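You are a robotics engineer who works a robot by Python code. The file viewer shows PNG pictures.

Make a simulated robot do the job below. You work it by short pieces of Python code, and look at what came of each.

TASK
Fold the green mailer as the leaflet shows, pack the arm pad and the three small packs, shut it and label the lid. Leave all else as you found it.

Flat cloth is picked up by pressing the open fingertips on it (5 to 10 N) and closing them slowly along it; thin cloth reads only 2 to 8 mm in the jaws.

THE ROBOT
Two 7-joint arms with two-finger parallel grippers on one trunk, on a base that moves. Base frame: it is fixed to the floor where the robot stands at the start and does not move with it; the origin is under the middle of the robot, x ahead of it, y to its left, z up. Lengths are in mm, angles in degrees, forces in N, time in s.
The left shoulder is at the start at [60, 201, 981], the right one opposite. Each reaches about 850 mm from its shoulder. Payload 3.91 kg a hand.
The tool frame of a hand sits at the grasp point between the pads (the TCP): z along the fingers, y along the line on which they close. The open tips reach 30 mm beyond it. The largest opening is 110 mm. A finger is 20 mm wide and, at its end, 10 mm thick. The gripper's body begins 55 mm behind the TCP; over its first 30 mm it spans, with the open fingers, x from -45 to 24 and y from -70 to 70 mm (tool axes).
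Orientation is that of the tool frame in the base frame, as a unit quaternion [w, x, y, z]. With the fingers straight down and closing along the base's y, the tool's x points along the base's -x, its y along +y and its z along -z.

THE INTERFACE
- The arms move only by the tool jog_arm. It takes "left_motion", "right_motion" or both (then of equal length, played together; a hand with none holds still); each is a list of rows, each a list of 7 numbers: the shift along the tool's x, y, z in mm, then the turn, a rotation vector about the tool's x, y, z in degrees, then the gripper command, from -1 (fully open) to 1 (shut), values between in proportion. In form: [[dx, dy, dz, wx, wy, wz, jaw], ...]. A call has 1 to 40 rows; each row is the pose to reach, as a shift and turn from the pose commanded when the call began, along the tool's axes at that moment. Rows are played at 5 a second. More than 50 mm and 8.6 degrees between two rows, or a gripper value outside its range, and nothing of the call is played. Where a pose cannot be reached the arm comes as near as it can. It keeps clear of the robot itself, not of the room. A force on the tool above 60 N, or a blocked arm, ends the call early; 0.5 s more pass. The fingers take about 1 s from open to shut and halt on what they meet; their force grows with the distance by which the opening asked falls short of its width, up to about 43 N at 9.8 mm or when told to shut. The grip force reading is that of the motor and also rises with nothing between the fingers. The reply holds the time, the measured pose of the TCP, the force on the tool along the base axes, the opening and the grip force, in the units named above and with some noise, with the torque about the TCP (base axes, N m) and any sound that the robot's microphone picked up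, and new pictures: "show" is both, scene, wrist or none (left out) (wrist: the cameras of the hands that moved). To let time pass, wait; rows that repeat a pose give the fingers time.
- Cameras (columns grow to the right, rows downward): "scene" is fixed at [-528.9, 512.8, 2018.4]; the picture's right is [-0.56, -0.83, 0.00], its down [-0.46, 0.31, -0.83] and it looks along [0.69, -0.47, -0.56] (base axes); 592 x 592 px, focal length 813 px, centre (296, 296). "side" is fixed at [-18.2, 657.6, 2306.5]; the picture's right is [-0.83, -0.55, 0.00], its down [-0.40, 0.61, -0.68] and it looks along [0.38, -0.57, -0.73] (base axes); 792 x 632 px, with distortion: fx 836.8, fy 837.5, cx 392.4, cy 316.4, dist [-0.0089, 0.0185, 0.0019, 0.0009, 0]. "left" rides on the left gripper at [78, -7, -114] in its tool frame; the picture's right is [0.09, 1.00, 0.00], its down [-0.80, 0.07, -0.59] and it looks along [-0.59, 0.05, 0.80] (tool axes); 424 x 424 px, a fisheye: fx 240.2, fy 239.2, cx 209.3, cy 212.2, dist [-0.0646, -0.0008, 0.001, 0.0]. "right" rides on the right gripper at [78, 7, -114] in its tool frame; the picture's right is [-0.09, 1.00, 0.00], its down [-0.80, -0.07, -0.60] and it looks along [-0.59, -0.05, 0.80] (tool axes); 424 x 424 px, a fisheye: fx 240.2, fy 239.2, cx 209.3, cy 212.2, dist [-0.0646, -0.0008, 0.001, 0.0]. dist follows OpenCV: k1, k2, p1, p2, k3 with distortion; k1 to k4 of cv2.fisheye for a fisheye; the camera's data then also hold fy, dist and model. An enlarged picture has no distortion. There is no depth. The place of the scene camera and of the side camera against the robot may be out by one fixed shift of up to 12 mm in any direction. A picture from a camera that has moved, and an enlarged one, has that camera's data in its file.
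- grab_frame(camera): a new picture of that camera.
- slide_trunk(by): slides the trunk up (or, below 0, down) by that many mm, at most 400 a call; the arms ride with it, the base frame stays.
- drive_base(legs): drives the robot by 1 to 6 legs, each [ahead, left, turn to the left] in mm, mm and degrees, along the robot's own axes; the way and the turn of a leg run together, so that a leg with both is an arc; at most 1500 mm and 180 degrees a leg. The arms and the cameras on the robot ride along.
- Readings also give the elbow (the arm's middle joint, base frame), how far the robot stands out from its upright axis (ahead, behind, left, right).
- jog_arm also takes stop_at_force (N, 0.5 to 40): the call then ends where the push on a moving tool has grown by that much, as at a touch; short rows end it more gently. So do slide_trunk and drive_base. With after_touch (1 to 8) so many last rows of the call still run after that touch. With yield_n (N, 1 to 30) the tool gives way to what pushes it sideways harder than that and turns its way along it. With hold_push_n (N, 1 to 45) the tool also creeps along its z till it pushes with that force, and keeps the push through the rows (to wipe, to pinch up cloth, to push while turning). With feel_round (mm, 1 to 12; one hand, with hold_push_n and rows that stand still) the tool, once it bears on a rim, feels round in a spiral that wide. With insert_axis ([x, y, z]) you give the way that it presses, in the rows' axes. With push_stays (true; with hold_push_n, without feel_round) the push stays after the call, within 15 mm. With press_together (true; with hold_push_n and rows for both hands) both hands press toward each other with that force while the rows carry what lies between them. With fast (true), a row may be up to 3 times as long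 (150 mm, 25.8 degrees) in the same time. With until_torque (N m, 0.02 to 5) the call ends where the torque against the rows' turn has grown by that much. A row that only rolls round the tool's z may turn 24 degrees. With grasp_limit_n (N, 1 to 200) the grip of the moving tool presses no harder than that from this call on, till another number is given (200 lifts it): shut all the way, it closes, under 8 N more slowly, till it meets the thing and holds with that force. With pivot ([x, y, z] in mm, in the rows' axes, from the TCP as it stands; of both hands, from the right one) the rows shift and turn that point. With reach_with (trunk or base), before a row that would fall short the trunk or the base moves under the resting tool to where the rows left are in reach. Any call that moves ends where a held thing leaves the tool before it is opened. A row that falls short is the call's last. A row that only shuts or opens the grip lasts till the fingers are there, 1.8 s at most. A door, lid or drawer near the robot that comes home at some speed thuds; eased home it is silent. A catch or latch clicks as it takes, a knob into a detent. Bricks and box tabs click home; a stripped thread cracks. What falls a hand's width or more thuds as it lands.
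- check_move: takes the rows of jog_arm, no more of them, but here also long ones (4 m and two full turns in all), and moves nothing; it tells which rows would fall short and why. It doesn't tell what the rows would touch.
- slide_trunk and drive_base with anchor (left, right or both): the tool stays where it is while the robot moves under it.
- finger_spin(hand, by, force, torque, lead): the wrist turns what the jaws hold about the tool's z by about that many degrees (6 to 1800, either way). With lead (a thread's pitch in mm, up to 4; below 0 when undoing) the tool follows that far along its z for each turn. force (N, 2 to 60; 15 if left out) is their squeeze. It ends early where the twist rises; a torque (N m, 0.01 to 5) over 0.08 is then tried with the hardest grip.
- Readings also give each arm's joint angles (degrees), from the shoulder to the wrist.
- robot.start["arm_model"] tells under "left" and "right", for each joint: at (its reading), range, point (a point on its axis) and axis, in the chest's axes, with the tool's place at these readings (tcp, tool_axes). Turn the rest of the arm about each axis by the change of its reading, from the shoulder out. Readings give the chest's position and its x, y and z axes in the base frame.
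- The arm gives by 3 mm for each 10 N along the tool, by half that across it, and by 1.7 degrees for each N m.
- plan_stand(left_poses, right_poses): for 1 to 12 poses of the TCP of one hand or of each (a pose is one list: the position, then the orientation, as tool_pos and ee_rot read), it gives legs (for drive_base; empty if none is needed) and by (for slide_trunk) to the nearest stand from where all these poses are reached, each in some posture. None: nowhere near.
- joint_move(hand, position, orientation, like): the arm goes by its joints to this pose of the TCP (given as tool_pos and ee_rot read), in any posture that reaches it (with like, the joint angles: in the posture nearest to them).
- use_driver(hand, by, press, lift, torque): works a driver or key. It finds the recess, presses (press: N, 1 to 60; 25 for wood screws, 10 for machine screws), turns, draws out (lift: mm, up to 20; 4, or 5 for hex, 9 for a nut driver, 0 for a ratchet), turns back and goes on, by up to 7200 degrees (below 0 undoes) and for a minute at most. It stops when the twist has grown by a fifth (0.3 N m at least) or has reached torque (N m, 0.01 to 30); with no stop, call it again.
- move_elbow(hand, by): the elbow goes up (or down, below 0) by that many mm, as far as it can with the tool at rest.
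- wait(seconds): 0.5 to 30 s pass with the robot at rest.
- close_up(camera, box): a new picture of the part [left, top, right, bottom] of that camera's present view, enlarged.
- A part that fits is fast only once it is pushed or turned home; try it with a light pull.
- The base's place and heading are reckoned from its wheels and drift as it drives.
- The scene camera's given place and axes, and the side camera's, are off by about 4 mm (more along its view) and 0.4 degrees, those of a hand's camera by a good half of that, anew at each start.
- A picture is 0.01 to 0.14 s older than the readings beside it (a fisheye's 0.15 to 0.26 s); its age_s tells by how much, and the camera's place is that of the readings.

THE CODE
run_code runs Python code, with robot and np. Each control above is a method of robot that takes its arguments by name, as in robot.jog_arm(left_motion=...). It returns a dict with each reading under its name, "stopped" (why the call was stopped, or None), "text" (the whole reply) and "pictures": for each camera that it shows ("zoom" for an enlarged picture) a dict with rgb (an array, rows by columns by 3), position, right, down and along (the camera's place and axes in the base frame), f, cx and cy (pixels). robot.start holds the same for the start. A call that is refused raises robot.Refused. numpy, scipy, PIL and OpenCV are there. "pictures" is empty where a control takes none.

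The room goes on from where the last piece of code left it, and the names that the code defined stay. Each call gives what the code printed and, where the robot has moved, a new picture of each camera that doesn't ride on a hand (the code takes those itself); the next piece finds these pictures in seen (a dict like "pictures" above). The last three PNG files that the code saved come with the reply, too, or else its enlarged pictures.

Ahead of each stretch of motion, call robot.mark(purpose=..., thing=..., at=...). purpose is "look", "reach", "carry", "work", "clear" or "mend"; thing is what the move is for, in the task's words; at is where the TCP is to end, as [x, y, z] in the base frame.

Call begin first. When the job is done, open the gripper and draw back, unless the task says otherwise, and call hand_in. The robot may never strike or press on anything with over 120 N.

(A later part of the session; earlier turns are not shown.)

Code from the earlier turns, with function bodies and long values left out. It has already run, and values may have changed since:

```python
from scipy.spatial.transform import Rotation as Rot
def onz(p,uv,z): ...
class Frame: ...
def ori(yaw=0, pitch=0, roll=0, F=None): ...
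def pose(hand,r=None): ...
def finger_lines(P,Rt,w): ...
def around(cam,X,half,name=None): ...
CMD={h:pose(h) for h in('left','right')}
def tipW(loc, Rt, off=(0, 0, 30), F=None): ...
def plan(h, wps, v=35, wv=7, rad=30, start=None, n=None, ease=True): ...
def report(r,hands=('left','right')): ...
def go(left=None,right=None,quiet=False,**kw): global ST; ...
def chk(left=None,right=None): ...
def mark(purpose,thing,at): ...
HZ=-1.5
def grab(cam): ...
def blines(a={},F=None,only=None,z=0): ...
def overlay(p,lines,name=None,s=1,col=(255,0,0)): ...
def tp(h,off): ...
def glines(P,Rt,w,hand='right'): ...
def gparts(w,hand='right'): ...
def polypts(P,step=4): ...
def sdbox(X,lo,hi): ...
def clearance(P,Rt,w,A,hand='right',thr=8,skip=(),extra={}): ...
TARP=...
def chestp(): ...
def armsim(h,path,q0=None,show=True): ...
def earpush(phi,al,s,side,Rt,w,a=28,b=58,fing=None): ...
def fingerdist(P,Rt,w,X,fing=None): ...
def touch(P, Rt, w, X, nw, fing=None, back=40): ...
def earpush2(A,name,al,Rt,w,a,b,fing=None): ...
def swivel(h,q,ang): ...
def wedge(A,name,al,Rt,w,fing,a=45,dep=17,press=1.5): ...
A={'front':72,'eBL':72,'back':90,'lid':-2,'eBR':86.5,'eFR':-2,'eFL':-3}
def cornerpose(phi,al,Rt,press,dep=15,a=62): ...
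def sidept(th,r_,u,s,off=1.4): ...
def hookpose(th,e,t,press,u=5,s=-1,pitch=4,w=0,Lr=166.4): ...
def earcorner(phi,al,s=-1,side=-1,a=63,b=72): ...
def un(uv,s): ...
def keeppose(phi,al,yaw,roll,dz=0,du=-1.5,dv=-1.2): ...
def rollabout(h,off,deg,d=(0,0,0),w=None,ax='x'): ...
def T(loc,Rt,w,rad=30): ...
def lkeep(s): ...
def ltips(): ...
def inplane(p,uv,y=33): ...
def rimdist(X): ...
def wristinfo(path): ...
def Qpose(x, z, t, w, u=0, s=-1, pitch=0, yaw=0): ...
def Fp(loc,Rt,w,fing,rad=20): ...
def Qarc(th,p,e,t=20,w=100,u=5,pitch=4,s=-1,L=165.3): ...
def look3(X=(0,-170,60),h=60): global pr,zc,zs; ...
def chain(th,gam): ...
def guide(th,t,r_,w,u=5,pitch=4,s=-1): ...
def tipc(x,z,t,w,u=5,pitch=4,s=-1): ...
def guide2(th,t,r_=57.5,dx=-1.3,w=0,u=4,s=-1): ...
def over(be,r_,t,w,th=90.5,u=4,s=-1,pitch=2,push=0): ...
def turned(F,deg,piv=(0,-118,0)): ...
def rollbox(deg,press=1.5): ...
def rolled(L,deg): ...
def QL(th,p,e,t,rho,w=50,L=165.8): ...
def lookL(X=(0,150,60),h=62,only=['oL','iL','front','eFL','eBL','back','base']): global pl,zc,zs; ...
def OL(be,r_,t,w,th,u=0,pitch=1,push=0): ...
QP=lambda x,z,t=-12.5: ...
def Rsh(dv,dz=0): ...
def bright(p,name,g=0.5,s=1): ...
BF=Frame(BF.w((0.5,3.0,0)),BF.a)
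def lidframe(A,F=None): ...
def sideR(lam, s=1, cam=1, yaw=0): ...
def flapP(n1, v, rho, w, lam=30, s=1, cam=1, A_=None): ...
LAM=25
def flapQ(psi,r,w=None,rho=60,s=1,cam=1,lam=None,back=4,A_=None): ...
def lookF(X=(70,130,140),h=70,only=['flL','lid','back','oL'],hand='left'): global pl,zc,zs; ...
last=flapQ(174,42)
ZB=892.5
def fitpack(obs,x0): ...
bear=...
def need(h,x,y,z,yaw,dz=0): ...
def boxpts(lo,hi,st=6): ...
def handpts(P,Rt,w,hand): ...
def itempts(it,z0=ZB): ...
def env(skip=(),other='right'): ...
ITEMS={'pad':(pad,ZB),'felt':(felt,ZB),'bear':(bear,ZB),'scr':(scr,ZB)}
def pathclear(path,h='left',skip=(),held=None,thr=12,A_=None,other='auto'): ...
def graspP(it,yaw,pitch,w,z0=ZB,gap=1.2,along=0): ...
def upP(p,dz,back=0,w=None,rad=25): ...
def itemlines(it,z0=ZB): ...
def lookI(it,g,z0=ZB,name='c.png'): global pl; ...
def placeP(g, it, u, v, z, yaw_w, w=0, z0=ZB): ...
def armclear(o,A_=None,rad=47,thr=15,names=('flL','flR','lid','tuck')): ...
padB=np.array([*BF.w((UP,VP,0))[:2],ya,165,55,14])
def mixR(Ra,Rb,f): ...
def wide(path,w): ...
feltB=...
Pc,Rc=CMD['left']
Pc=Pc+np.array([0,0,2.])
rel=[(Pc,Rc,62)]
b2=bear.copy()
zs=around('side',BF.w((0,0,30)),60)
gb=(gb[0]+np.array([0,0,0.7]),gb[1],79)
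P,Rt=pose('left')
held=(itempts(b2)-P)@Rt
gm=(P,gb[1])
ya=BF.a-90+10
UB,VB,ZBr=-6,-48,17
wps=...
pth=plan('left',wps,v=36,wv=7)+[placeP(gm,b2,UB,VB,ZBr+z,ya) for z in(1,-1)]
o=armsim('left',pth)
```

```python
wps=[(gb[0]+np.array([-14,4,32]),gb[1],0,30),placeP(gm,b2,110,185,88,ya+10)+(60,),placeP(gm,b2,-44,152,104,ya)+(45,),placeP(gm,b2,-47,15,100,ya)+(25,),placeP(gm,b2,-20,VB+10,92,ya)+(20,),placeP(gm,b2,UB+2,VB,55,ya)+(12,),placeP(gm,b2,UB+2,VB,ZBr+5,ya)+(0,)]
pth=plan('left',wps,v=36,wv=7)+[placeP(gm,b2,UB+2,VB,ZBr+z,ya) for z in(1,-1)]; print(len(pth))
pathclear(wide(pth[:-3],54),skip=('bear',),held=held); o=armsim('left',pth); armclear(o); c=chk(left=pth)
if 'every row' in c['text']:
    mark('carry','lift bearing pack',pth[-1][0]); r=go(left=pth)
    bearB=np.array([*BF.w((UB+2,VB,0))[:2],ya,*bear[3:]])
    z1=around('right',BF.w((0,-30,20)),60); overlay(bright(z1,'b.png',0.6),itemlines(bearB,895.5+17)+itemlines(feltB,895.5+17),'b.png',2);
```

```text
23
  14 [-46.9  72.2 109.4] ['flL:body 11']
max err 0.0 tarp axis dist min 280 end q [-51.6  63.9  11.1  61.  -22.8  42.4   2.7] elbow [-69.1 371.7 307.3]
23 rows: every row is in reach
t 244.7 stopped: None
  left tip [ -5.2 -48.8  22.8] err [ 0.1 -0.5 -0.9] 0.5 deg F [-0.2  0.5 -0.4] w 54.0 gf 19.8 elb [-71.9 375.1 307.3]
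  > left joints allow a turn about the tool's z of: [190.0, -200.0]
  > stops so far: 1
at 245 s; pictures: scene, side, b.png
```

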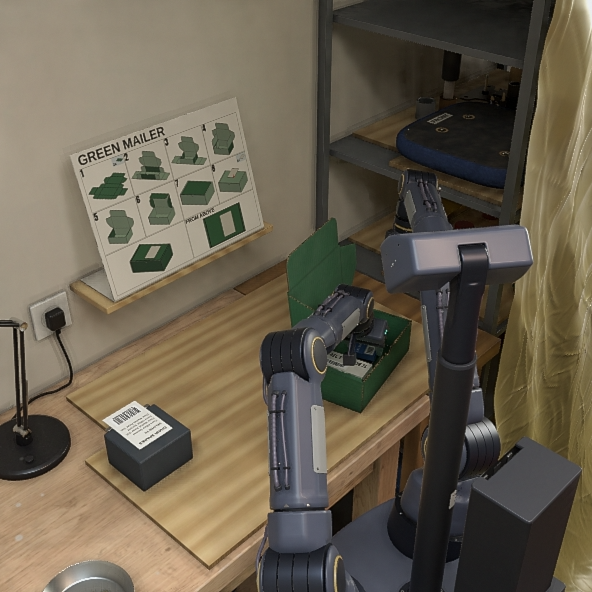

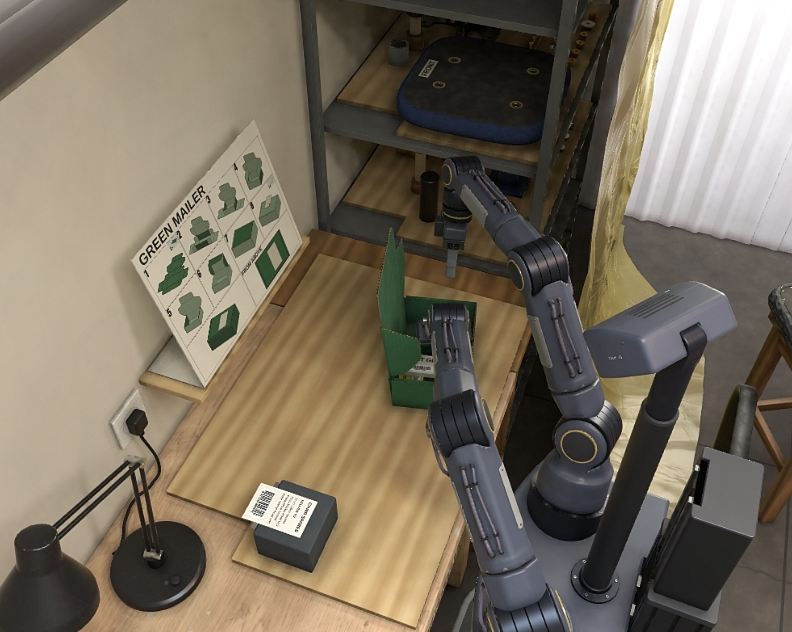

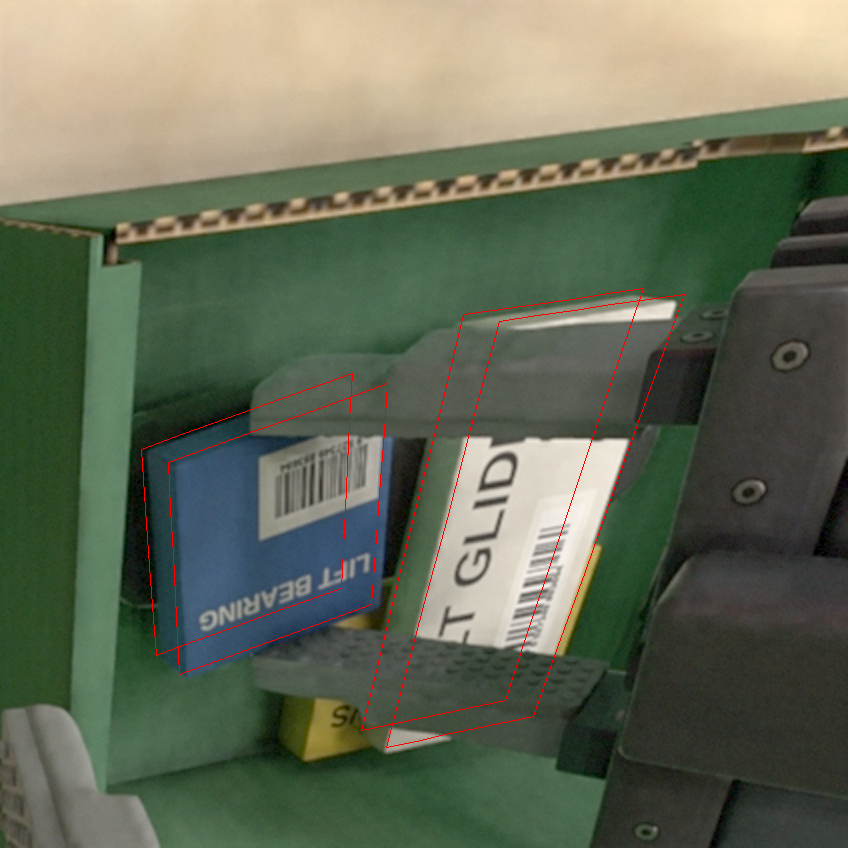

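```python
ITEMS['bear']=(bearB,895.5+16)
sd=grab('side')
print('board',[onz(sd,np.array(a,float),ZB)[:2] for a in[(418,627),(533,308),(321,254),(167,491)]])
print(TARP[[0,-1]])
def lidP(A_,F,n,v,rho,Rl,w,off=(0,0,30)):
    H,M=lidframe(A_,F); Rt=M@Rl; return (H+M@np.array([n,v,rho])-Rt@np.array(off,float),Rt,w)
def tuckP(phi,A_,F,r=40,v=-78,lam=15,cam=1,w=0):
    Q=Rot.from_euler('y',-phi,degrees=True).as_matrix(); c=np.array([0,0,148.7])+Q@np.array([0,0,r])
    return lidP(A_,F,c[0],v,c[2],Q@sideR(lam,-1,cam),w)
def Vpose(al,phi,beta,r,F,Hh=(80,79.4),v=-10,yaw=90,gap=0):
    a=np.radians(al); t=np.radians(al+phi); b=np.radians(beta); K=np.array(Hh)+148.7*np.array([-np.sin(a),np.cos(a)])
    f=np.array([np.sin(b),-np.cos(b)]); y=np.array([np.cos(b),np.sin(b)])       # along the fingers; from front finger to rear finger
    C1=K+r*np.array([-np.sin(t),np.cos(t)])+1.4*np.array([np.cos(t),np.sin(t)]); d=(C1-K)@f
    nl=np.array([np.cos(a),np.sin(a)]); dl=np.array([np.sin(a),-np.cos(a)]); s=max((d-1.4*nl@f)/(dl@f),0)
    y2=max((1.4*nl+s*dl)@y,1.4)+gap; w=y2-(C1-K)@y; c=C1+y*w/2
    Rt=F.R@Rot.from_euler('y',-beta,degrees=True).as_matrix()@F.R.T@ori(yaw,0,0,F)
    return (tipW((c[0],v,c[1]),Rt,F=F),Rt,w)
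BF0=BF
def trial(cx,cy,h,cam=1,lamT=15,yaw=90):
    global BF
    F=Frame([cx,cy,895.5],h); BF=F
    try:
        tk=[tuckP(a,A,F,lam=lamT,cam=cam) for a in(0,30,60,90,115)]
        fl=[flapP(18,205,60,50,LAM,-1,cam)]+[flapQ(a,r,s=-1,cam=cam,w=(50 if a<95 else None)) for a,r in[(0,58),(48,54),(100,46),(174,42)]]
        vs=[Vpose(a,p,b,45,F,yaw=yaw) for a,p,b in[(-6,60,0),(-6,113,0),(30,113,10),(68,113,28)]]
        for nm,ps in(('tuck',tk),('flap',fl),('V',vs)):
            pre=plan('right',[ps[0]],v=60,wv=12); o=armsim('right',pre+ps,show=False)[len(pre):]
            print(' ',nm,'err %.0f tarp %.0f'%(max(x[1] for x in o),min(x[2] for x in o)),'elbow',np.round([x[0][3] for x in o]),'q5',np.round([x[0][4] for x in o]),'q6',np.round([x[0][5] for x in o]),'q7',np.round([x[0][6] for x in o]),'rim %.0f'%min(rimdist(x[3][5]) for x in o))
    finally: BF=BF0
for c in[(530,-170,12.5),(530,-170,0),(545,-150,5)]:
    print(c); trial(*c)
```

```text
board [array([270.1, 137.5]), array([ 447.8, -644.1]), array([ 968.2, -520.7]), array([814.6, 179.5])]
[[ 314.  -581.8 1047.5]
 [ 316.  -538.8 1530.5]]
(530, -170, 12.5)
  tuck err 0 tarp 15 elbow [51. 67. 80. 89. 91.] q5 [ 13.  10.   5.  -3. -11.] q6 [95. 81. 68. 59. 58.] q7 [110.  81.  54.  28.   6.] rim 290
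  flap err 1 tarp 64 elbow [25. 38. 57. 69. 68.] q5 [-0.  2.  5.  7.  7.] q6 [115. 106.  97.  89.  85.] q7 [95. 96. 95. 95. 98.] rim 178
  V err 0 tarp 166 elbow [ 40.  53.  88. 119.] q5 [ -5.  -6. -17. -39.] q6 [111. 101.  80.  52.] q7 [-79. -78. -65. -42.] rim 585
(530, -170, 0)
  tuck err 0 tarp 13 elbow [ 68.  81.  94. 102. 105.] q5 [28. 31. 29. 21. 12.] q6 [83. 71. 58. 47. 42.] q7 [102.  70.  39.  11. -11.] rim 273
  flap err 0 tarp 28 elbow [55. 62. 76. 84. 82.] q5 [18. 19. 23. 26. 24.] q6 [97. 91. 86. 79. 75.] q7 [88. 88. 85. 86. 89.] rim 156
  V err 0 tarp 176 elbow [ 42.  55.  88. 117.] q5 [ -4.  -5. -18. -42.] q6 [110. 101.  81.  58.] q7 [-69. -68. -52. -24.] rim 568
(545, -150, 5)
  tuck err 0 tarp 8 elbow [58. 74. 87. 96. 98.] q5 [18. 17. 12.  2. -7.] q6 [85. 72. 58. 48. 46.] q7 [108.  79.  51.  25.   3.] rim 294
  flap err 0 tarp 51 elbow [42. 51. 67. 76. 74.] q5 [11. 12. 15. 18. 16.] q6 [102.  95.  88.  81.  77.] q7 [93. 93. 91. 92. 94.] rim 178
  V err 0 tarp 186 elbow [ 33.  47.  83. 115.] q5 [ -2.  -3. -16. -39.] q6 [114. 103.  80.  54.] q7 [-73. -72. -58. -32.] rim 591
at 245 s; pictures: none, as the robot has not moved
```

```python
def trial(cx,cy,h,cam=1,lamT=15,lamF=25,yaw=90):
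    global BF
    F=Frame([cx,cy,895.5],h); BF=F; q=None; st=None
    try:
        tk=[tuckP(0,A,F,lam=lamT,cam=cam,v=-130)]+[tuckP(a,A,F,lam=lamT,cam=cam) for a in(0,30,60,90,115,60)]+[tuckP(60,A,F,lam=lamT,cam=cam,v=-200)]
        fl=[flapP(18,205,60,50,lamF,-1,cam)]+[flapQ(a,r,s=-1,cam=cam,lam=lamF,w=(50 if a<95 else None)) for a,r in[(0,58),(48,54),(100,46),(174,42),(100,46)]]+[flapP(-44,150,64,54,lamF,-1,cam)]
        vs=[Vpose(a,p,b,45,F,yaw=yaw) for a,p,b in[(-6,60,0),(-6,113,0),(30,113,10),(68,113,28)]]
        for nm,ps in(('tuck',tk),('flap',fl),('V',vs)):
            pth=plan('right',ps,v=45,wv=10,start=st,rad=0); o=armsim('right',pth,q0=q,show=False); q=o[-1][0]; st=ps[-1]; Q=np.array([x[0] for x in o])
            print(' ',nm,'err %.0f tarp %.0f'%(max(x[1] for x in o),min(x[2] for x in o)),'q4 %.0f..%.0f q6 %.0f..%.0f q7 %.0f..%.0f'%(Q[:,3].min(),Q[:,3].max(),Q[:,5].min(),Q[:,5].max(),Q[:,6].min(),Q[:,6].max()),'rim %.0f'%min(rimdist(x[3][5])[0] for x in o))
    finally: BF=BF0
for c in[(520,-140,12.5,1,40,35),(520,-150,-15,1,15,25),(520,-150,-15,1,40,35),(520,-150,-30,1,25,25),(520,-150,0,-1,35,30)]:
    print(c); trial(*c)
```

```text
(520, -140, 12.5, 1, 40, 35)
  tuck err 12 tarp 52 q4 32..118 q6 52..115 q7 -65..111 rim 172
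  flap err 0 tarp 48 q4 38..80 q6 73..107 q7 37..92 rim 231
  V err 119 tarp 79 q4 67..133 q6 60..115 q7 93..172 rim 288
(520, -150, -15, 1, 15, 25)
  tuck err 7 tarp 26 q4 46..123 q6 70..115 q7 -61..90 rim 161
  flap err 0 tarp 40 q4 87..104 q6 66..91 q7 15..78 rim 187
  V err 151 tarp 82 q4 95..144 q6 48..115 q7 77..172 rim 264
(520, -150, -15, 1, 40, 35)
  tuck err 0 tarp 57 q4 49..141 q6 -28..115 q7 -54..105 rim 167
  flap err 0 tarp 47 q4 84..111 q6 46..97 q7 58..76 rim 206
  V err 151 tarp 106 q4 94..144 q6 45..115 q7 79..172 rim 280
(520, -150, -30, 1, 25, 25)
  tuck err 0 tarp 69 q4 51..144 q6 -23..115 q7 -55..99 rim 161
  flap err 0 tarp 35 q4 107..122 q6 46..80 q7 51..77 rim 222
  V err 181 tarp 82 q4 100..152 q6 29..115 q7 83..172 rim 302
(520, -150, 0, -1, 35, 30)
  tuck err 0 tarp 4 q4 55..125 q6 6..106 q7 -172..-61 rim 172
  flap err 0 tarp 5 q4 63..92 q6 60..90 q7 -125..-77 rim 193
  V err 81 tarp 16 q4 75..117 q6 51..90 q7 -78..-28 rim 275
at 245 s; pictures: none, as the robot has not moved
```

```python
def trial(cx,cy,h,lamT=15,lamF=25,yaw=-90,cam=1):
    global BF
    F=Frame([cx,cy,895.5],h); BF=F; q=None; st=None
    try:
        tk=[tuckP(0,A,F,lam=lamT,cam=cam,v=-130)]+[tuckP(a,A,F,lam=lamT,cam=cam) for a in(0,30,60,90,115,60)]+[tuckP(60,A,F,lam=lamT,cam=cam,v=-150)]
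        fl=[flapP(18,205,60,50,lamF,-1,cam)]+[flapQ(a,r,s=-1,cam=cam,lam=lamF,w=(50 if a<95 else None)) for a,r in[(0,58),(48,54),(100,46),(174,42),(100,46)]]+[flapP(-44,150,64,54,lamF,-1,cam)]
        vs=[Vpose(a,p,b,45,F,yaw=yaw) for a,p,b in[(-6,60,0),(-6,113,0),(30,113,10),(68,113,28)]]
        for nm,ps in(('tuck',tk),('flap',fl),('V',vs)):
            pth=plan('right',ps,v=45,wv=10,start=st,rad=0); o=armsim('right',pth,q0=q,show=False); q=o[-1][0]; st=ps[-1]; Q=np.array([x[0] for x in o]); k=int(np.argmin([x[2] for x in o]))
            print(' ',nm,'err %.0f tarp %.0f'%(max(x[1] for x in o),o[k][2]),'(%d/%d)'%(k,len(o)),'el',np.round(o[k][3][3]),'wr',np.round(o[k][3][5]),'q4 %.0f..%.0f q6 %.0f..%.0f q7 %.0f..%.0f'%(Q[:,3].min(),Q[:,3].max(),Q[:,5].min(),Q[:,5].max(),Q[:,6].min(),Q[:,6].max()))
    finally: BF=BF0
for c in[(530,-140,12.5,35,30),(560,-140,-15,25,25),(600,-130,-25,20,25),(620,-130,-40,20,25)]:
    print(c); trial(*c)
```

```text
(530, -140, 12.5, 35, 30)
  tuck err 15 tarp 4 (27/32) el [ 275. -598. 1160.] wr [ 529. -417. 1173.] q4 30..112 q6 22..115 q7 -53..112
  flap err 0 tarp 12 (0/13) el [ 279. -569. 1195.] wr [ 578. -486. 1223.] q4 34..82 q6 64..108 q7 54..100
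  V err 0 tarp 84 (0/12) el [ 385. -524. 1165.] wr [ 686. -444. 1182.] q4 42..117 q6 56..115 q7 99..147
(560, -140, -15, 25, 25)
  tuck err 5 tarp 45 (10/35) el [ 322. -524. 1216.] wr [ 631. -547. 1251.] q4 45..125 q6 52..115 q7 -71..104
  flap err 0 tarp 47 (6/13) el [ 302. -518. 1232.] wr [ 592. -569. 1129.] q4 80..105 q6 64..80 q7 23..82
  V err 0 tarp 81 (0/13) el [ 261. -482. 1270.] wr [ 553. -494. 1163.] q4 40..106 q6 64..111 q7 83..172
(600, -130, -25, 20, 25)
  tuck err 4 tarp 39 (9/36) el [ 325. -530. 1209.] wr [ 633. -572. 1234.] q4 44..124 q6 43..115 q7 -77..101
  flap err 0 tarp 53 (6/13) el [ 275. -506. 1252.] wr [ 557. -558. 1129.] q4 89..110 q6 53..71 q7 21..84
  V err 0 tarp 94 (0/13) el [ 243. -470. 1280.] wr [ 532. -477. 1163.] q4 26..99 q6 61..115 q7 86..172
(620, -130, -40, 20, 25)
  tuck err 0 tarp 92 (12/37) el [ 252. -444. 1290.] wr [ 540. -545. 1226.] q4 47..133 q6 16..115 q7 -97..99
  flap err 0 tarp 84 (5/13) el [ 197. -439. 1299.] wr [ 451. -527. 1140.] q4 108..123 q6 31..63 q7 27..77
  V err 0 tarp 123 (0/13) el [ 184. -439. 1299.] wr [ 465. -448. 1163.] q4 24..113 q6 48..115 q7 87..172
at 245 s; pictures: none, as the robot has not moved
```

```python
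z1=around('right',BF.w((-40,113,2)),14); bright(z1,'a.png',0.55,2)
z2=around('side',BF.w((0,-112,3)),30); bright(z2,'b.png',0.5,1.3)
z3=around('left',BF.w((-40,-112,2)),20); bright(z3,'c.png',0.5,2);
```

```text
at 245 s; pictures: a.png, b.png, c.png
```

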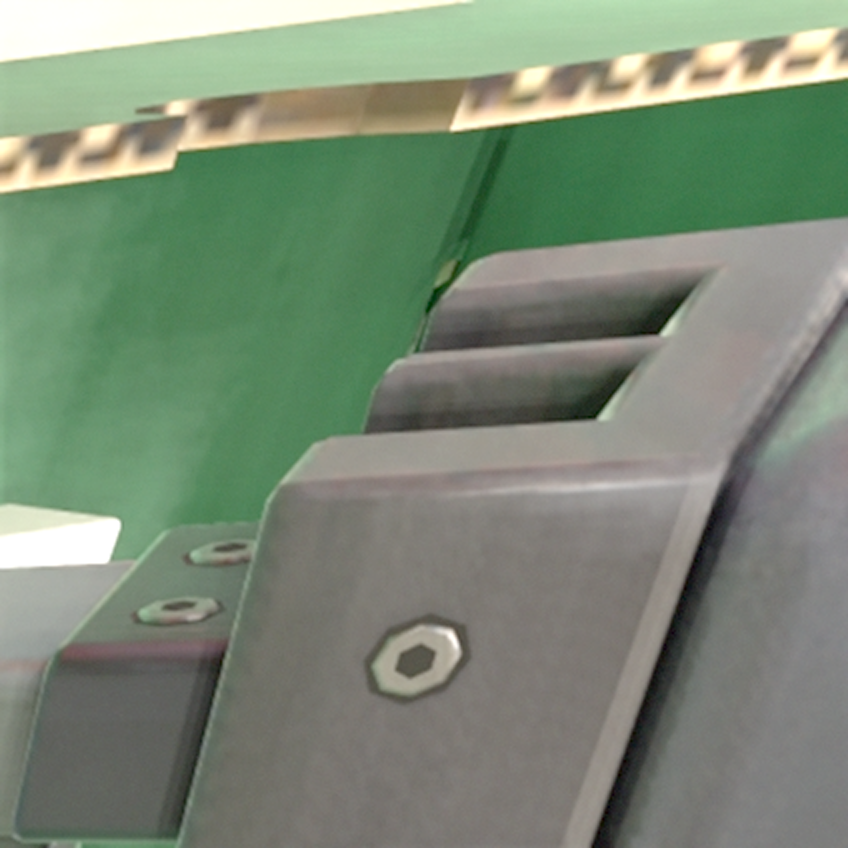

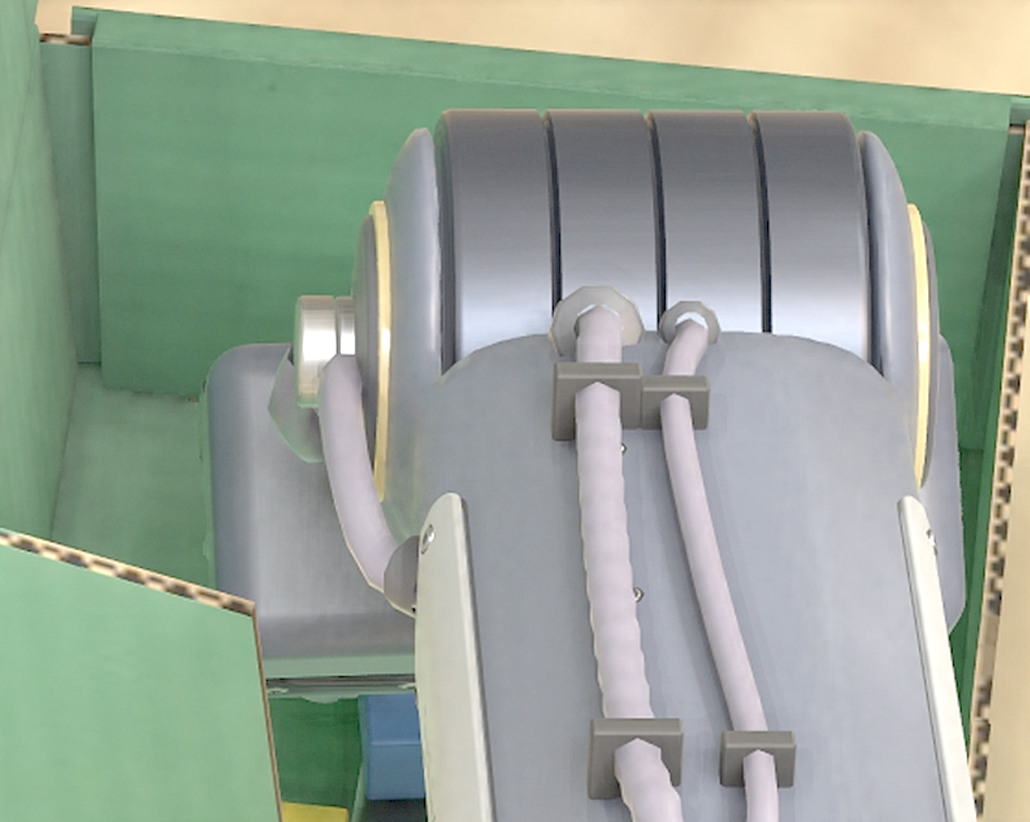

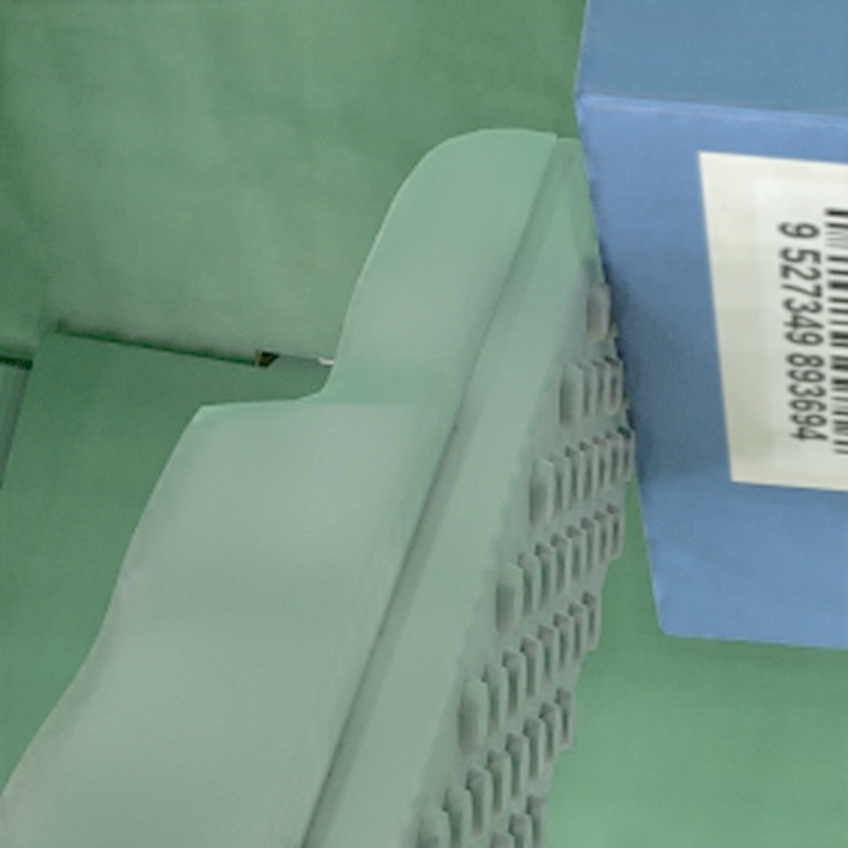

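```python
Pc,Rc=CMD['left']; rel=[(Pc,Rc,64)]
Rp=ori(0,20,0); PIN=(-38,117.2,50)
R1=mixR(Rc,Rp,.15); R2=mixR(Rc,Rp,.7)
wps=[(Pc+BF.R@np.array([-2,4,45]),Rc,64,18),(tipW((-32,5,108),R1),R1,52,25),(tipW((-50,85,110),R2),R2,36,25),(tipW((-52,117.2,100),Rp),Rp,30,10),(tipW(PIN,Rp),Rp,30,0)]
pth=plan('left',wps,v=34,wv=7.5,start=rel[0]); print(len(pth)); pathclear(pth); o=armsim('left',pth); armclear(o)
c=chk(left=rel+pth)
```

```text
16
  0 [ -5.9 -47.   39.6] ['bear:tip+ 5,tip- 7']
  14 [-42.3 117.2  65.3] ['oL:tip+ 11,fin+ 11', 'iL:tip- 10,fin- 11']
  15 [-38.  117.2  50. ] ['oL:fin+ 11,tip+ 11', 'iL:fin- 10,tip- 10']
max err 0.0 tarp axis dist min 253 end q [-75.6  51.9 -15.9  75.8 -17.2  68.1  83.8] elbow [-187.6  405.1  369.2]
17 rows: left hand would fall short: row 12, 13, 14, 15, 16, 17 (row 12: the arm would meet the other arm; short by 10.0 mm and 7.0 degrees; another posture of the arm reaches the last pose; with reach_with the robot looks for a place from which the rows are in reach)
at 245 s; pictures: scene, side
```

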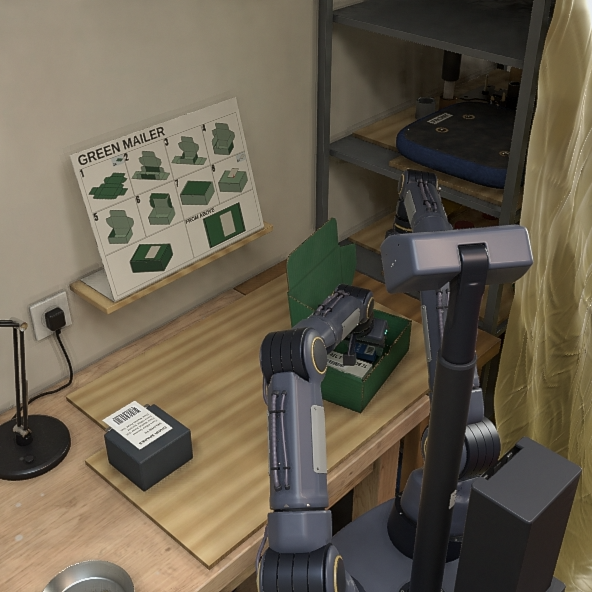

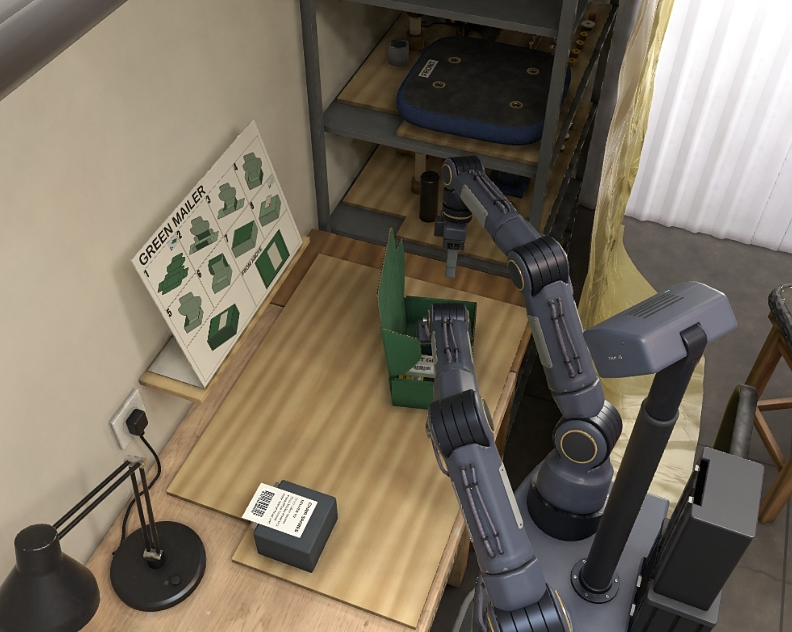

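```python
Rp=ori(0,6,0); PIN=(-42,117.2,50)
R1=mixR(Rc,Rp,.15); R2=mixR(Rc,Rp,.65)
wps=[(Pc+BF.R@np.array([-2,4,45]),Rc,64,18),(tipW((-32,5,108),R1),R1,52,25),(tipW((-47,95,110),R2),R2,36,25),(tipW((-46,117.2,100),Rp),Rp,30,10),(tipW(PIN,Rp),Rp,30,0)]
pth=plan('left',wps,v=34,wv=7.5,start=rel[0]); print(len(pth)); pathclear(pth); o=armsim('left',pth); armclear(o)
c=chk(left=rel+pth)
if 'every row' in c['text']:
    mark('clear','lift bearing pack',rel[0][0]); r=go(left=rel,quiet=True)
    mark('reach','green mailer: left wall',pth[-1][0]); r=go(left=pth)
    z1=around('right',BF.w((0,113,2)),30); bright(z1,'a.png',0.55,2)
    z2=around('left',BF.w((0,-112,3)),40); bright(z2,'b.png',0.5,2)
    pl=grab('left'); overlay(pl,list(finger_lines(*pose('left'),30))+blines(A,z=HZ,only=['oL','iL','front']),'c.png',2.2)
```

```text
16
  0 [ -5.9 -47.   39.8] ['bear:tip+ 5,tip- 7']
  14 [-43.3 117.2  66.1] ['oL:tip+ 10', 'iL:tip- 10']
  15 [-42.  117.2  50. ] ['oL:fin+ 10,tip+ 11', 'iL:fin- 10,tip- 10']
max err 0.0 tarp axis dist min 289 end q [-66.2  51.8  -9.4  70.9  -8.9  73.5  76.7] elbow [-144.5  408.3  364.7]
17 rows: every row is in reach
t 249.1 stopped: None
  left tip [-42.3 114.7  50.5] err [-0.2 -2.6  0.5] 0.4 deg F [-0.1 -0.6 -0.4] w 29.9 gf 0.1 elb [-147.2  408.2  364.5]
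  > left joints allow a turn about the tool's z of: [280.0, -120.0]
  > stops so far: 1
at 249 s; pictures: scene, side, a.png, b.png, c.png
```

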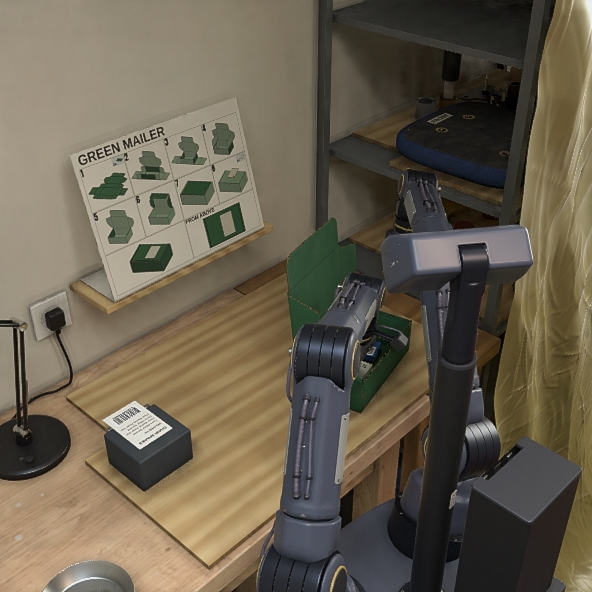

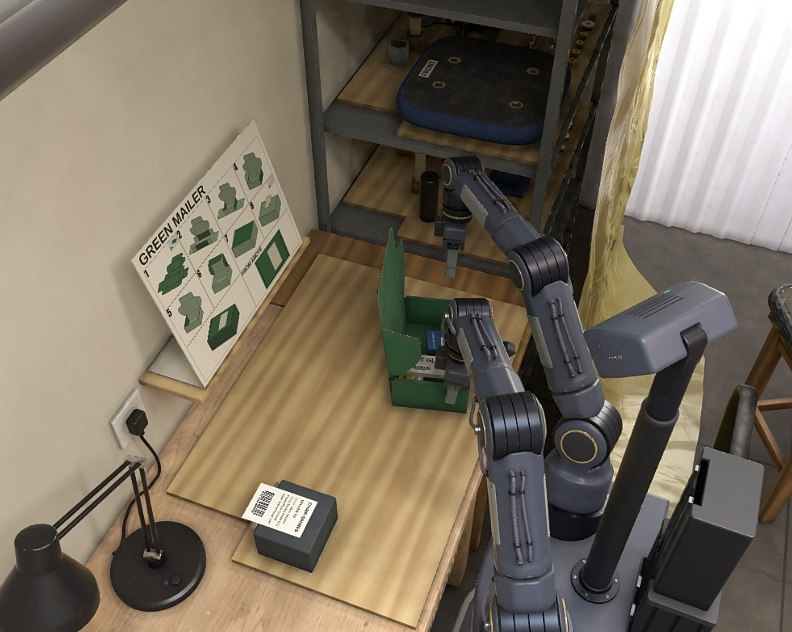

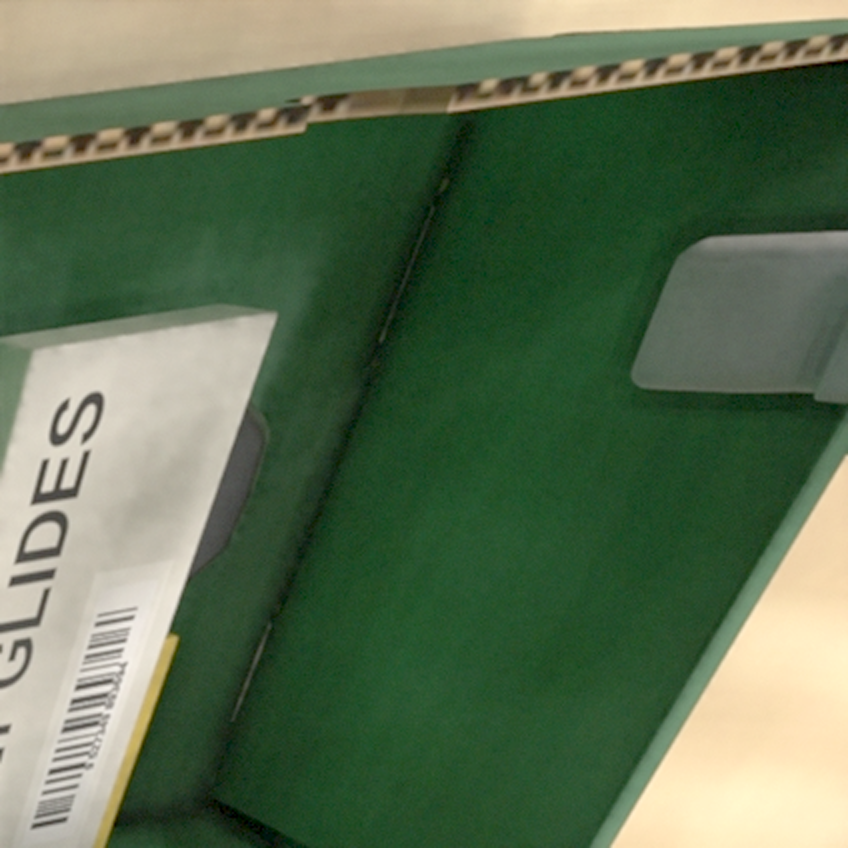

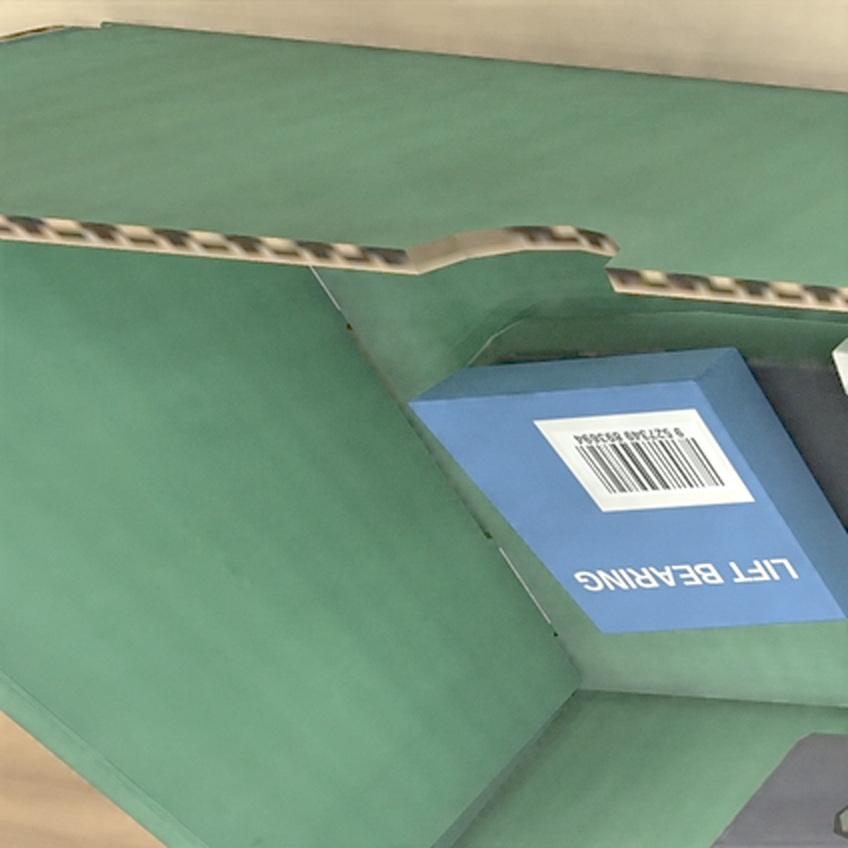

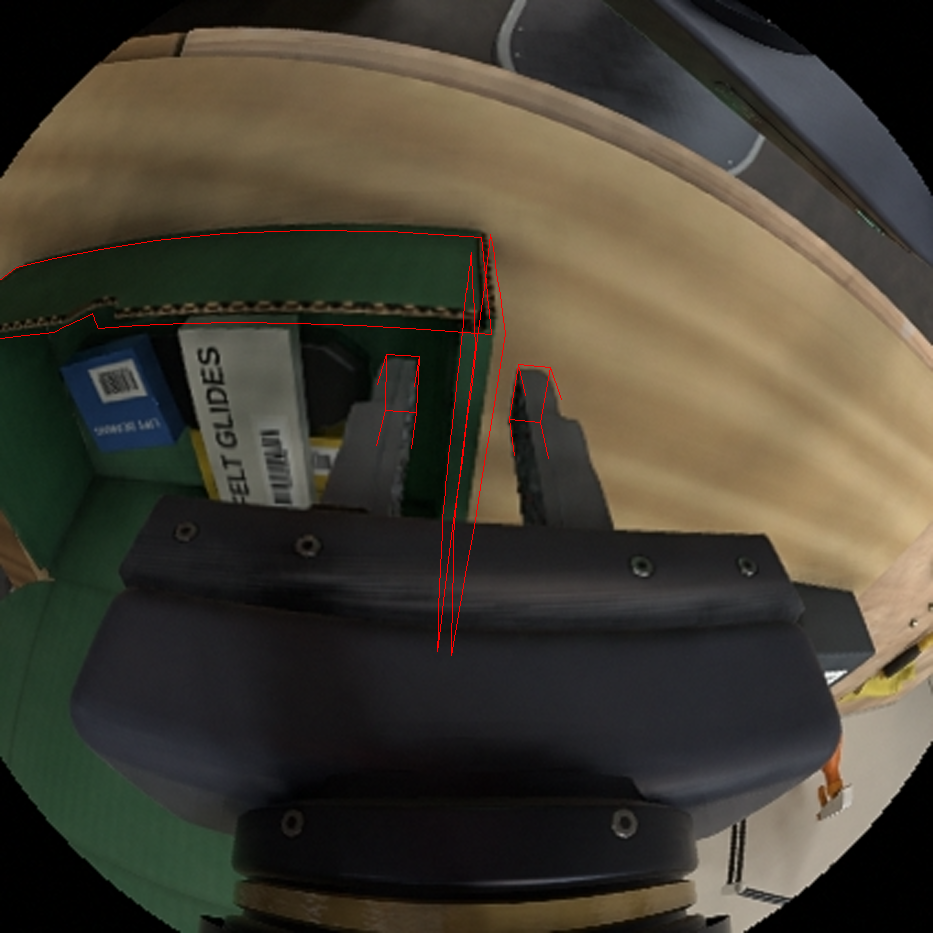

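```python
Pc,Rc=CMD['left']
mark('reach','green mailer: left wall',Pc)
r=go(left=[(Pc,Rc,0)],grasp_limit_n=200)
BF0=BF; F2=Frame([478,-172,895.5],5.0)
def carryF(F1,Fa,p): Rd=Fa.R@F1.R.T; return (Fa.o+Rd@(p[0]-F1.o),Rd@p[1],p[2])
g0=(Pc,Rc,0); g1=carryF(BF0,F2,g0)
n=13; s=np.cumsum(np.sin(np.linspace(0,np.pi,n+2)[1:-1])**0.6); s/=s[-1]
pth=[(g0[0]+(g1[0]-g0[0])*f,mixR(g0[1],g1[1],min(1,f)),0) for f in s]
Pr,Rr=pose('right')
for p,f in zip(pth,s):
    Rd=p[1]@g0[1].T; BF=Frame(p[0]+Rd@(BF0.o-g0[0]),BF0.a+(F2.a-BF0.a)*f); c=clearance(Pr,Rr,40,A,'right',thr=30)
    if c: print(f,c)
BF=BF0
print([round(float(np.linalg.norm(a[0]-b[0]))) for a,b in zip([g0]+pth,pth)])
armsim('left',pth); c=chk(left=pth)
```

```text
t 249.8 stopped: None
  left tip [-42.5 115.3  50.6] err [-0.4 -1.9  0.6] 0.4 deg F [-0.3  0.4  0.3] w 8.9 gf 42.4 elb [-149.1  409.3  364.8]
  > left joints allow a turn about the tool's z of: [280.0, -120.0]
  > stops so far: 1
[9, 14, 17, 19, 21, 22, 23, 22, 21, 19, 17, 14, 9]
max err 0.0 tarp axis dist min 310 end q [-51.5  20.1 -11.4 108.7 -16.9  60.7  43.1] elbow [-133.1  591.7  414.6]
13 rows: every row is in reach
at 250 s; pictures: scene, side
```

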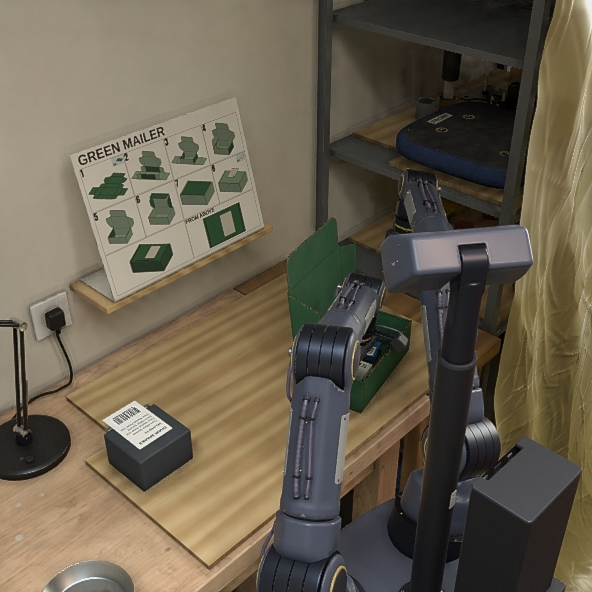

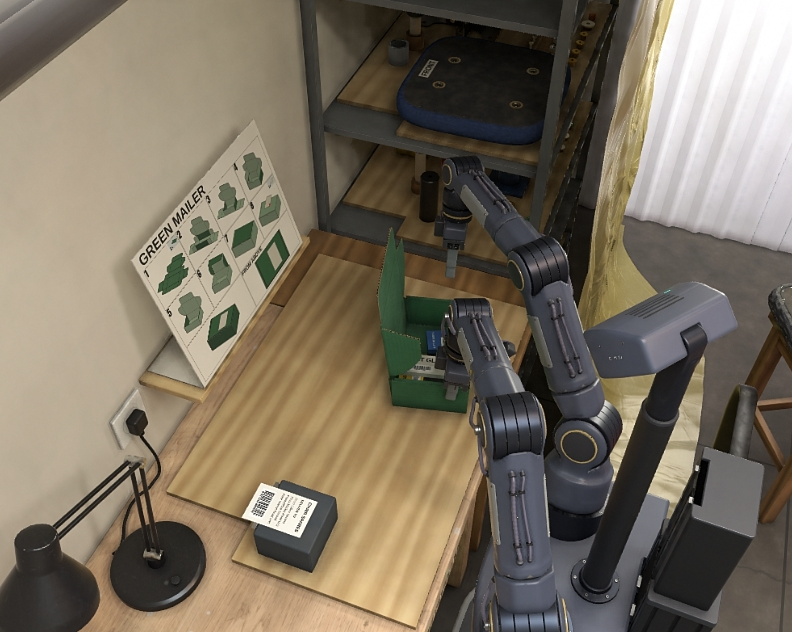

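```python
def flapRpath(lam0=42,lam1=33,rho=60):
    ph1=[(0,58),(6,57),(13,56),(22,55),(34,54),(48,54),(62,54)]
    ph2=[(75,53),(88,49),(100,46),(114,44),(128,42),(142,40),(154,39),(164,38),(171,38),(175,38)]
    f=lambda a,r:flapQ(a,r,w=(50 if a<95 else None),rho=rho,s=-1,cam=1,lam=np.interp(a,[0,100],[lam0,lam1]))
    return [f(*x) for x in ph1],[f(*x) for x in ph2],ph1,ph2
def tipverts(w,s,rr=1.5):
    return np.array([(x,s*(w/2+y),30-rr) for x in(-10+rr,10-rr) for y in(rr*0.3,10-2.5)])
def Vg(al,phi,beta,mu,r,v=20,Hh=(80,79.4),gap=0,w=None,F=None):
    # left hand leaning out by mu, closing along u; front finger's tip on the tuck at r, rear finger on the lid's back
    F=F or BF; a=np.radians(al); t=np.radians(al+phi); K=np.array([Hh[0]-148.7*np.sin(a),v,Hh[1]+148.7*np.cos(a)])
    Rl=Rot.from_euler('y',-beta,degrees=True).as_matrix()@F.R.T@ori(-90,mu,0,F); y=Rl[:,1]; s1=-1 if y[0]>0 else 1; yb=-s1*y     # yb: front finger -> rear finger
    nt=np.array([np.cos(t),0,np.sin(t)]); dt=np.array([-np.sin(t),0,np.cos(t)]); nl=np.array([np.cos(a),0,np.sin(a)]); dl=np.array([-np.sin(a),0,np.cos(a)])
    V=tipverts(0,s1)@Rl.T; k=np.argmin(V@nt); wt=np.exp(-(V@nt-(V@nt).min())/1.0); c=(V*wt[:,None]).sum(0)/wt.sum()
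    O=K+r*dt-c; O=O+nt*(1.4+1.5-((O+V[k]-K)@nt))          # TCP if the jaws were shut
    if w is None:
        Pd=np.array([(x,0,z) for x in(-9,9) for z in np.linspace(-30,29.3,40)])@Rl.T+O-K
        ws=(1.4-Pd@nl)/(yb@nl); ok=((Pd+ws[:,None]*yb)@dl)<1.0; w=(ws[ok].max() if ok.any() else (1.4-(O-K)@yb))+gap
    return (F.w(O+yb*w/2),F.R@Rl,float(w))
BF=F2
try:
    p2,p3,ph1,ph2=flapRpath()
    pre=plan('right',[flapP(22,215,62,46,45,-1,1)+(20,),flapP(18,176,60,50,42,-1,1)+(0,)],v=35,wv=7.5)
    o=armsim('right',pre+p2+p3); print(len(pre),[int(x[2]) for x in o][::2]); print(np.array([x[0] for x in o[::5]]))
    for (a,r_),p in zip(ph1+ph2,p2+p3): print(a,round(p[2]),clearance(*p,dict(A,flR=a),'right',thr=8))
    qL=None
    for al,phi,be,mu,r_ in[(-3,0,0,45,60),(-3,45,0,45,55),(-3,90,0,42,48),(-3,108,0,40,45),(30,112,5,35,45),(60,113,20,30,45),(68,112,25,30,42)]:
        p=Vg(al,phi,be,mu,r_,w=(55 if phi<80 else None)); A2=dict(A,back=87.5,lid=al+2.5,tuck=phi,flR=(175 if al<40 else 90))
        o=armsim('left',plan('left',[p],v=60,wv=12,start=g1 if qL is None else last),q0=qL if qL is not None else armsim('left',pth,show=False)[-1][0],show=False); qL=o[-1][0]; last=p
        print(al,phi,'w %.0f'%p[2],BF.l(p[0]+30*p[1][:,2]),'err %.0f'%o[-1][1],qL,clearance(*p,A2,'left',thr=10))
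finally: BF=BF0
```

```text
max err 0.0 tarp axis dist min 138 end q [ -0.5  20.3 -22.   86.5  42.4  89.2  71.6] elbow [-180.8 -223.4  383. ]
18 [157, 171, 182, 179, 153, 152, 154, 155, 156, 155, 150, 143, 137, 139, 142, 148, 151, 152]
[[  7.5  30.7 -45.3  53.2  16.2 101.3 -55.6]
 [  6.6  37.3 -48.9  46.8  25.4 114.1 -18.2]
 [ 16.2  34.9 -22.5  47.4  22.4 114.8  29.6]
 [ 11.7  31.9 -26.3  57.1  34.5 107.7  66.1]
 [  6.8  26.  -25.7  70.3  36.6 100.7  69.3]
 [  3.7  18.4 -24.6  84.6  38.7  95.1  68.5]
 [ -0.   18.6 -22.4  88.2  41.7  89.7  70.9]]
0 50 ['flR:tip- -0,fin- 1']
6 50 ['flR:tip- -0,fin- -0']
13 50 ['flR:tip- -1,fin- -0']
22 50 ['flR:tip- -0,fin- 1']
34 50 ['flR:tip- -0,fin- 5']
48 50 ['flR:tip- -0']
62 50 ['flR:tip- -0']
75 50 ['flR:tip- 0']
88 50 ['lid:tip+ 6', 'flR:tip- -0,tip+ 5']
100 50 ['lid:tip+ 3', 'flR:tip- 0,tip+ 3']
114 45 ['lid:tip+ 3,fin+ 3', 'flR:tip- 0,tip+ 3,fin+ 3']
128 38 ['lid:tip+ 3,fin+ 3', 'flR:tip- -0,fin+ 3,tip+ 3']
142 30 ['lid:tip+ 3,fin+ 3', 'flR:tip- 0,fin+ 3,tip+ 3']
154 22 ['lid:fin+ 3,tip+ 3', 'flR:tip- -0,fin+ 3,tip+ 5']
164 16 ['lid:fin+ 3,tip+ 3', 'flR:tip- -0,fin+ 3,tip+ 5']
171 11 ['lid:fin+ 3,tip+ 3,tip- 6', 'flR:tip- -0,fin+ 3,fin- 3']
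175 9 ['lid:fin+ 3,tip+ 3,tip- 3', 'flR:tip- 0,fin- 2,fin+ 3']
-3 0 w 55 [129.   20.8 284.8] err 0 [-22.6  41.5  14.9  41.1  13.2  88.2 -61.4] ['tuck:fin- -6,tip- -1']
-3 45 w 55 [ 88.1  12.9 275.7] err 0 [-22.5  33.4  15.6  56.5  14.4  80.4 -61.4] ['tuck:tip- -1,fin- 6']
-3 90 w 45 [ 66.9  12.7 238. ] err 0 [-22.5  29.7  15.1  67.7  13.1  74.4 -62.7] ['lid:tip+ 2', 'tuck:tip- -0,tip+ 2']
-3 108 w 44 [ 67.1  12.5 223.6] err 0 [-23.1  30.2  14.5  69.   11.6  73.6 -62.5] ['lid:tip+ 0,fin+ 5', 'tuck:tip- -0,tip+ 0,fin+ 5']
30 112 w 49 [  0.1  12.2 180.3] err 0 [-26.6  19.4  14.6  90.6   7.3  60.3 -60.7] ['lid:tip+ 0,fin+ 7', 'tuck:tip- 1']
60 113 w 58 [-30.5  12.2 122.1] err 0 [-33.9  12.7  12.9 111.3  -7.   37.5 -53. ] ['lid:tip+ 0', 'tuck:tip- 1,fin- 9']
68 112 w 57 [-35.6  12.3 107.9] err 0 [-36.6  11.4  11.5 117.1 -13.   29.6 -48.6] ['lid:tip+ 0', 'tuck:tip- 0,fin- 8']
at 250 s; pictures: none, as the robot has not moved
```

```python
mark('carry','green mailer',pth[-1][0])
r=go(left=pth)
BF=F2
for k,(it,z0) in list(ITEMS.items()):
    c=F2.w(BF0.l([it[0],it[1],z0])); it=it.copy(); it[:2]=c[:2]; it[2]+=F2.a-BF0.a; ITEMS[k]=(it,z0)
report(r,('left','right'))
Lm=blines(A,z=HZ,only=['back','lid','tuck','flL','flR','front','oL','oR'])
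zc=around('scene',BF.w((30,-20,140)),115); overlay(zc,Lm,'a.png',1.7)
zs=around('side',BF.w((30,-20,130)),110); overlay(zs,Lm,'b.png',1.5)
pl=grab('left'); overlay(pl,Lm,'c.png',2.2);
```

```text
t 252.8 stopped: None
  left tip [ 22.3 331.9  51.7] err [-2.4 -2.   1.7] 0.4 deg F [0.2 0.5 0.3] w 8.7 gf 42.5 elb [-134.9  594.1  415.9]
  > left joints allow a turn about the tool's z of: [230.0, -160.0]
  > stops so far: 1
t 252.8 stopped: None
  left tip [-43.6 114.4  51.7] err [-1.6 -2.7  1.7] 0.4 deg F [0.  0.5 0.3] w 8.7 gf 42.5 elb [-282.9  304.7  415.9]
  right tip [ 101.5 -371.   118.5] err [2.1 2.1 0.5] 0.3 deg F [ 0.1 -0.3  0.1] w 40.4 gf 0.0 elb [-130.2 -232.5  353.4]
  > left joints allow a turn about the tool's z of: [230.0, -160.0]
  > stops so far: 1
at 253 s; pictures: scene, side, a.png, b.png, c.png
```

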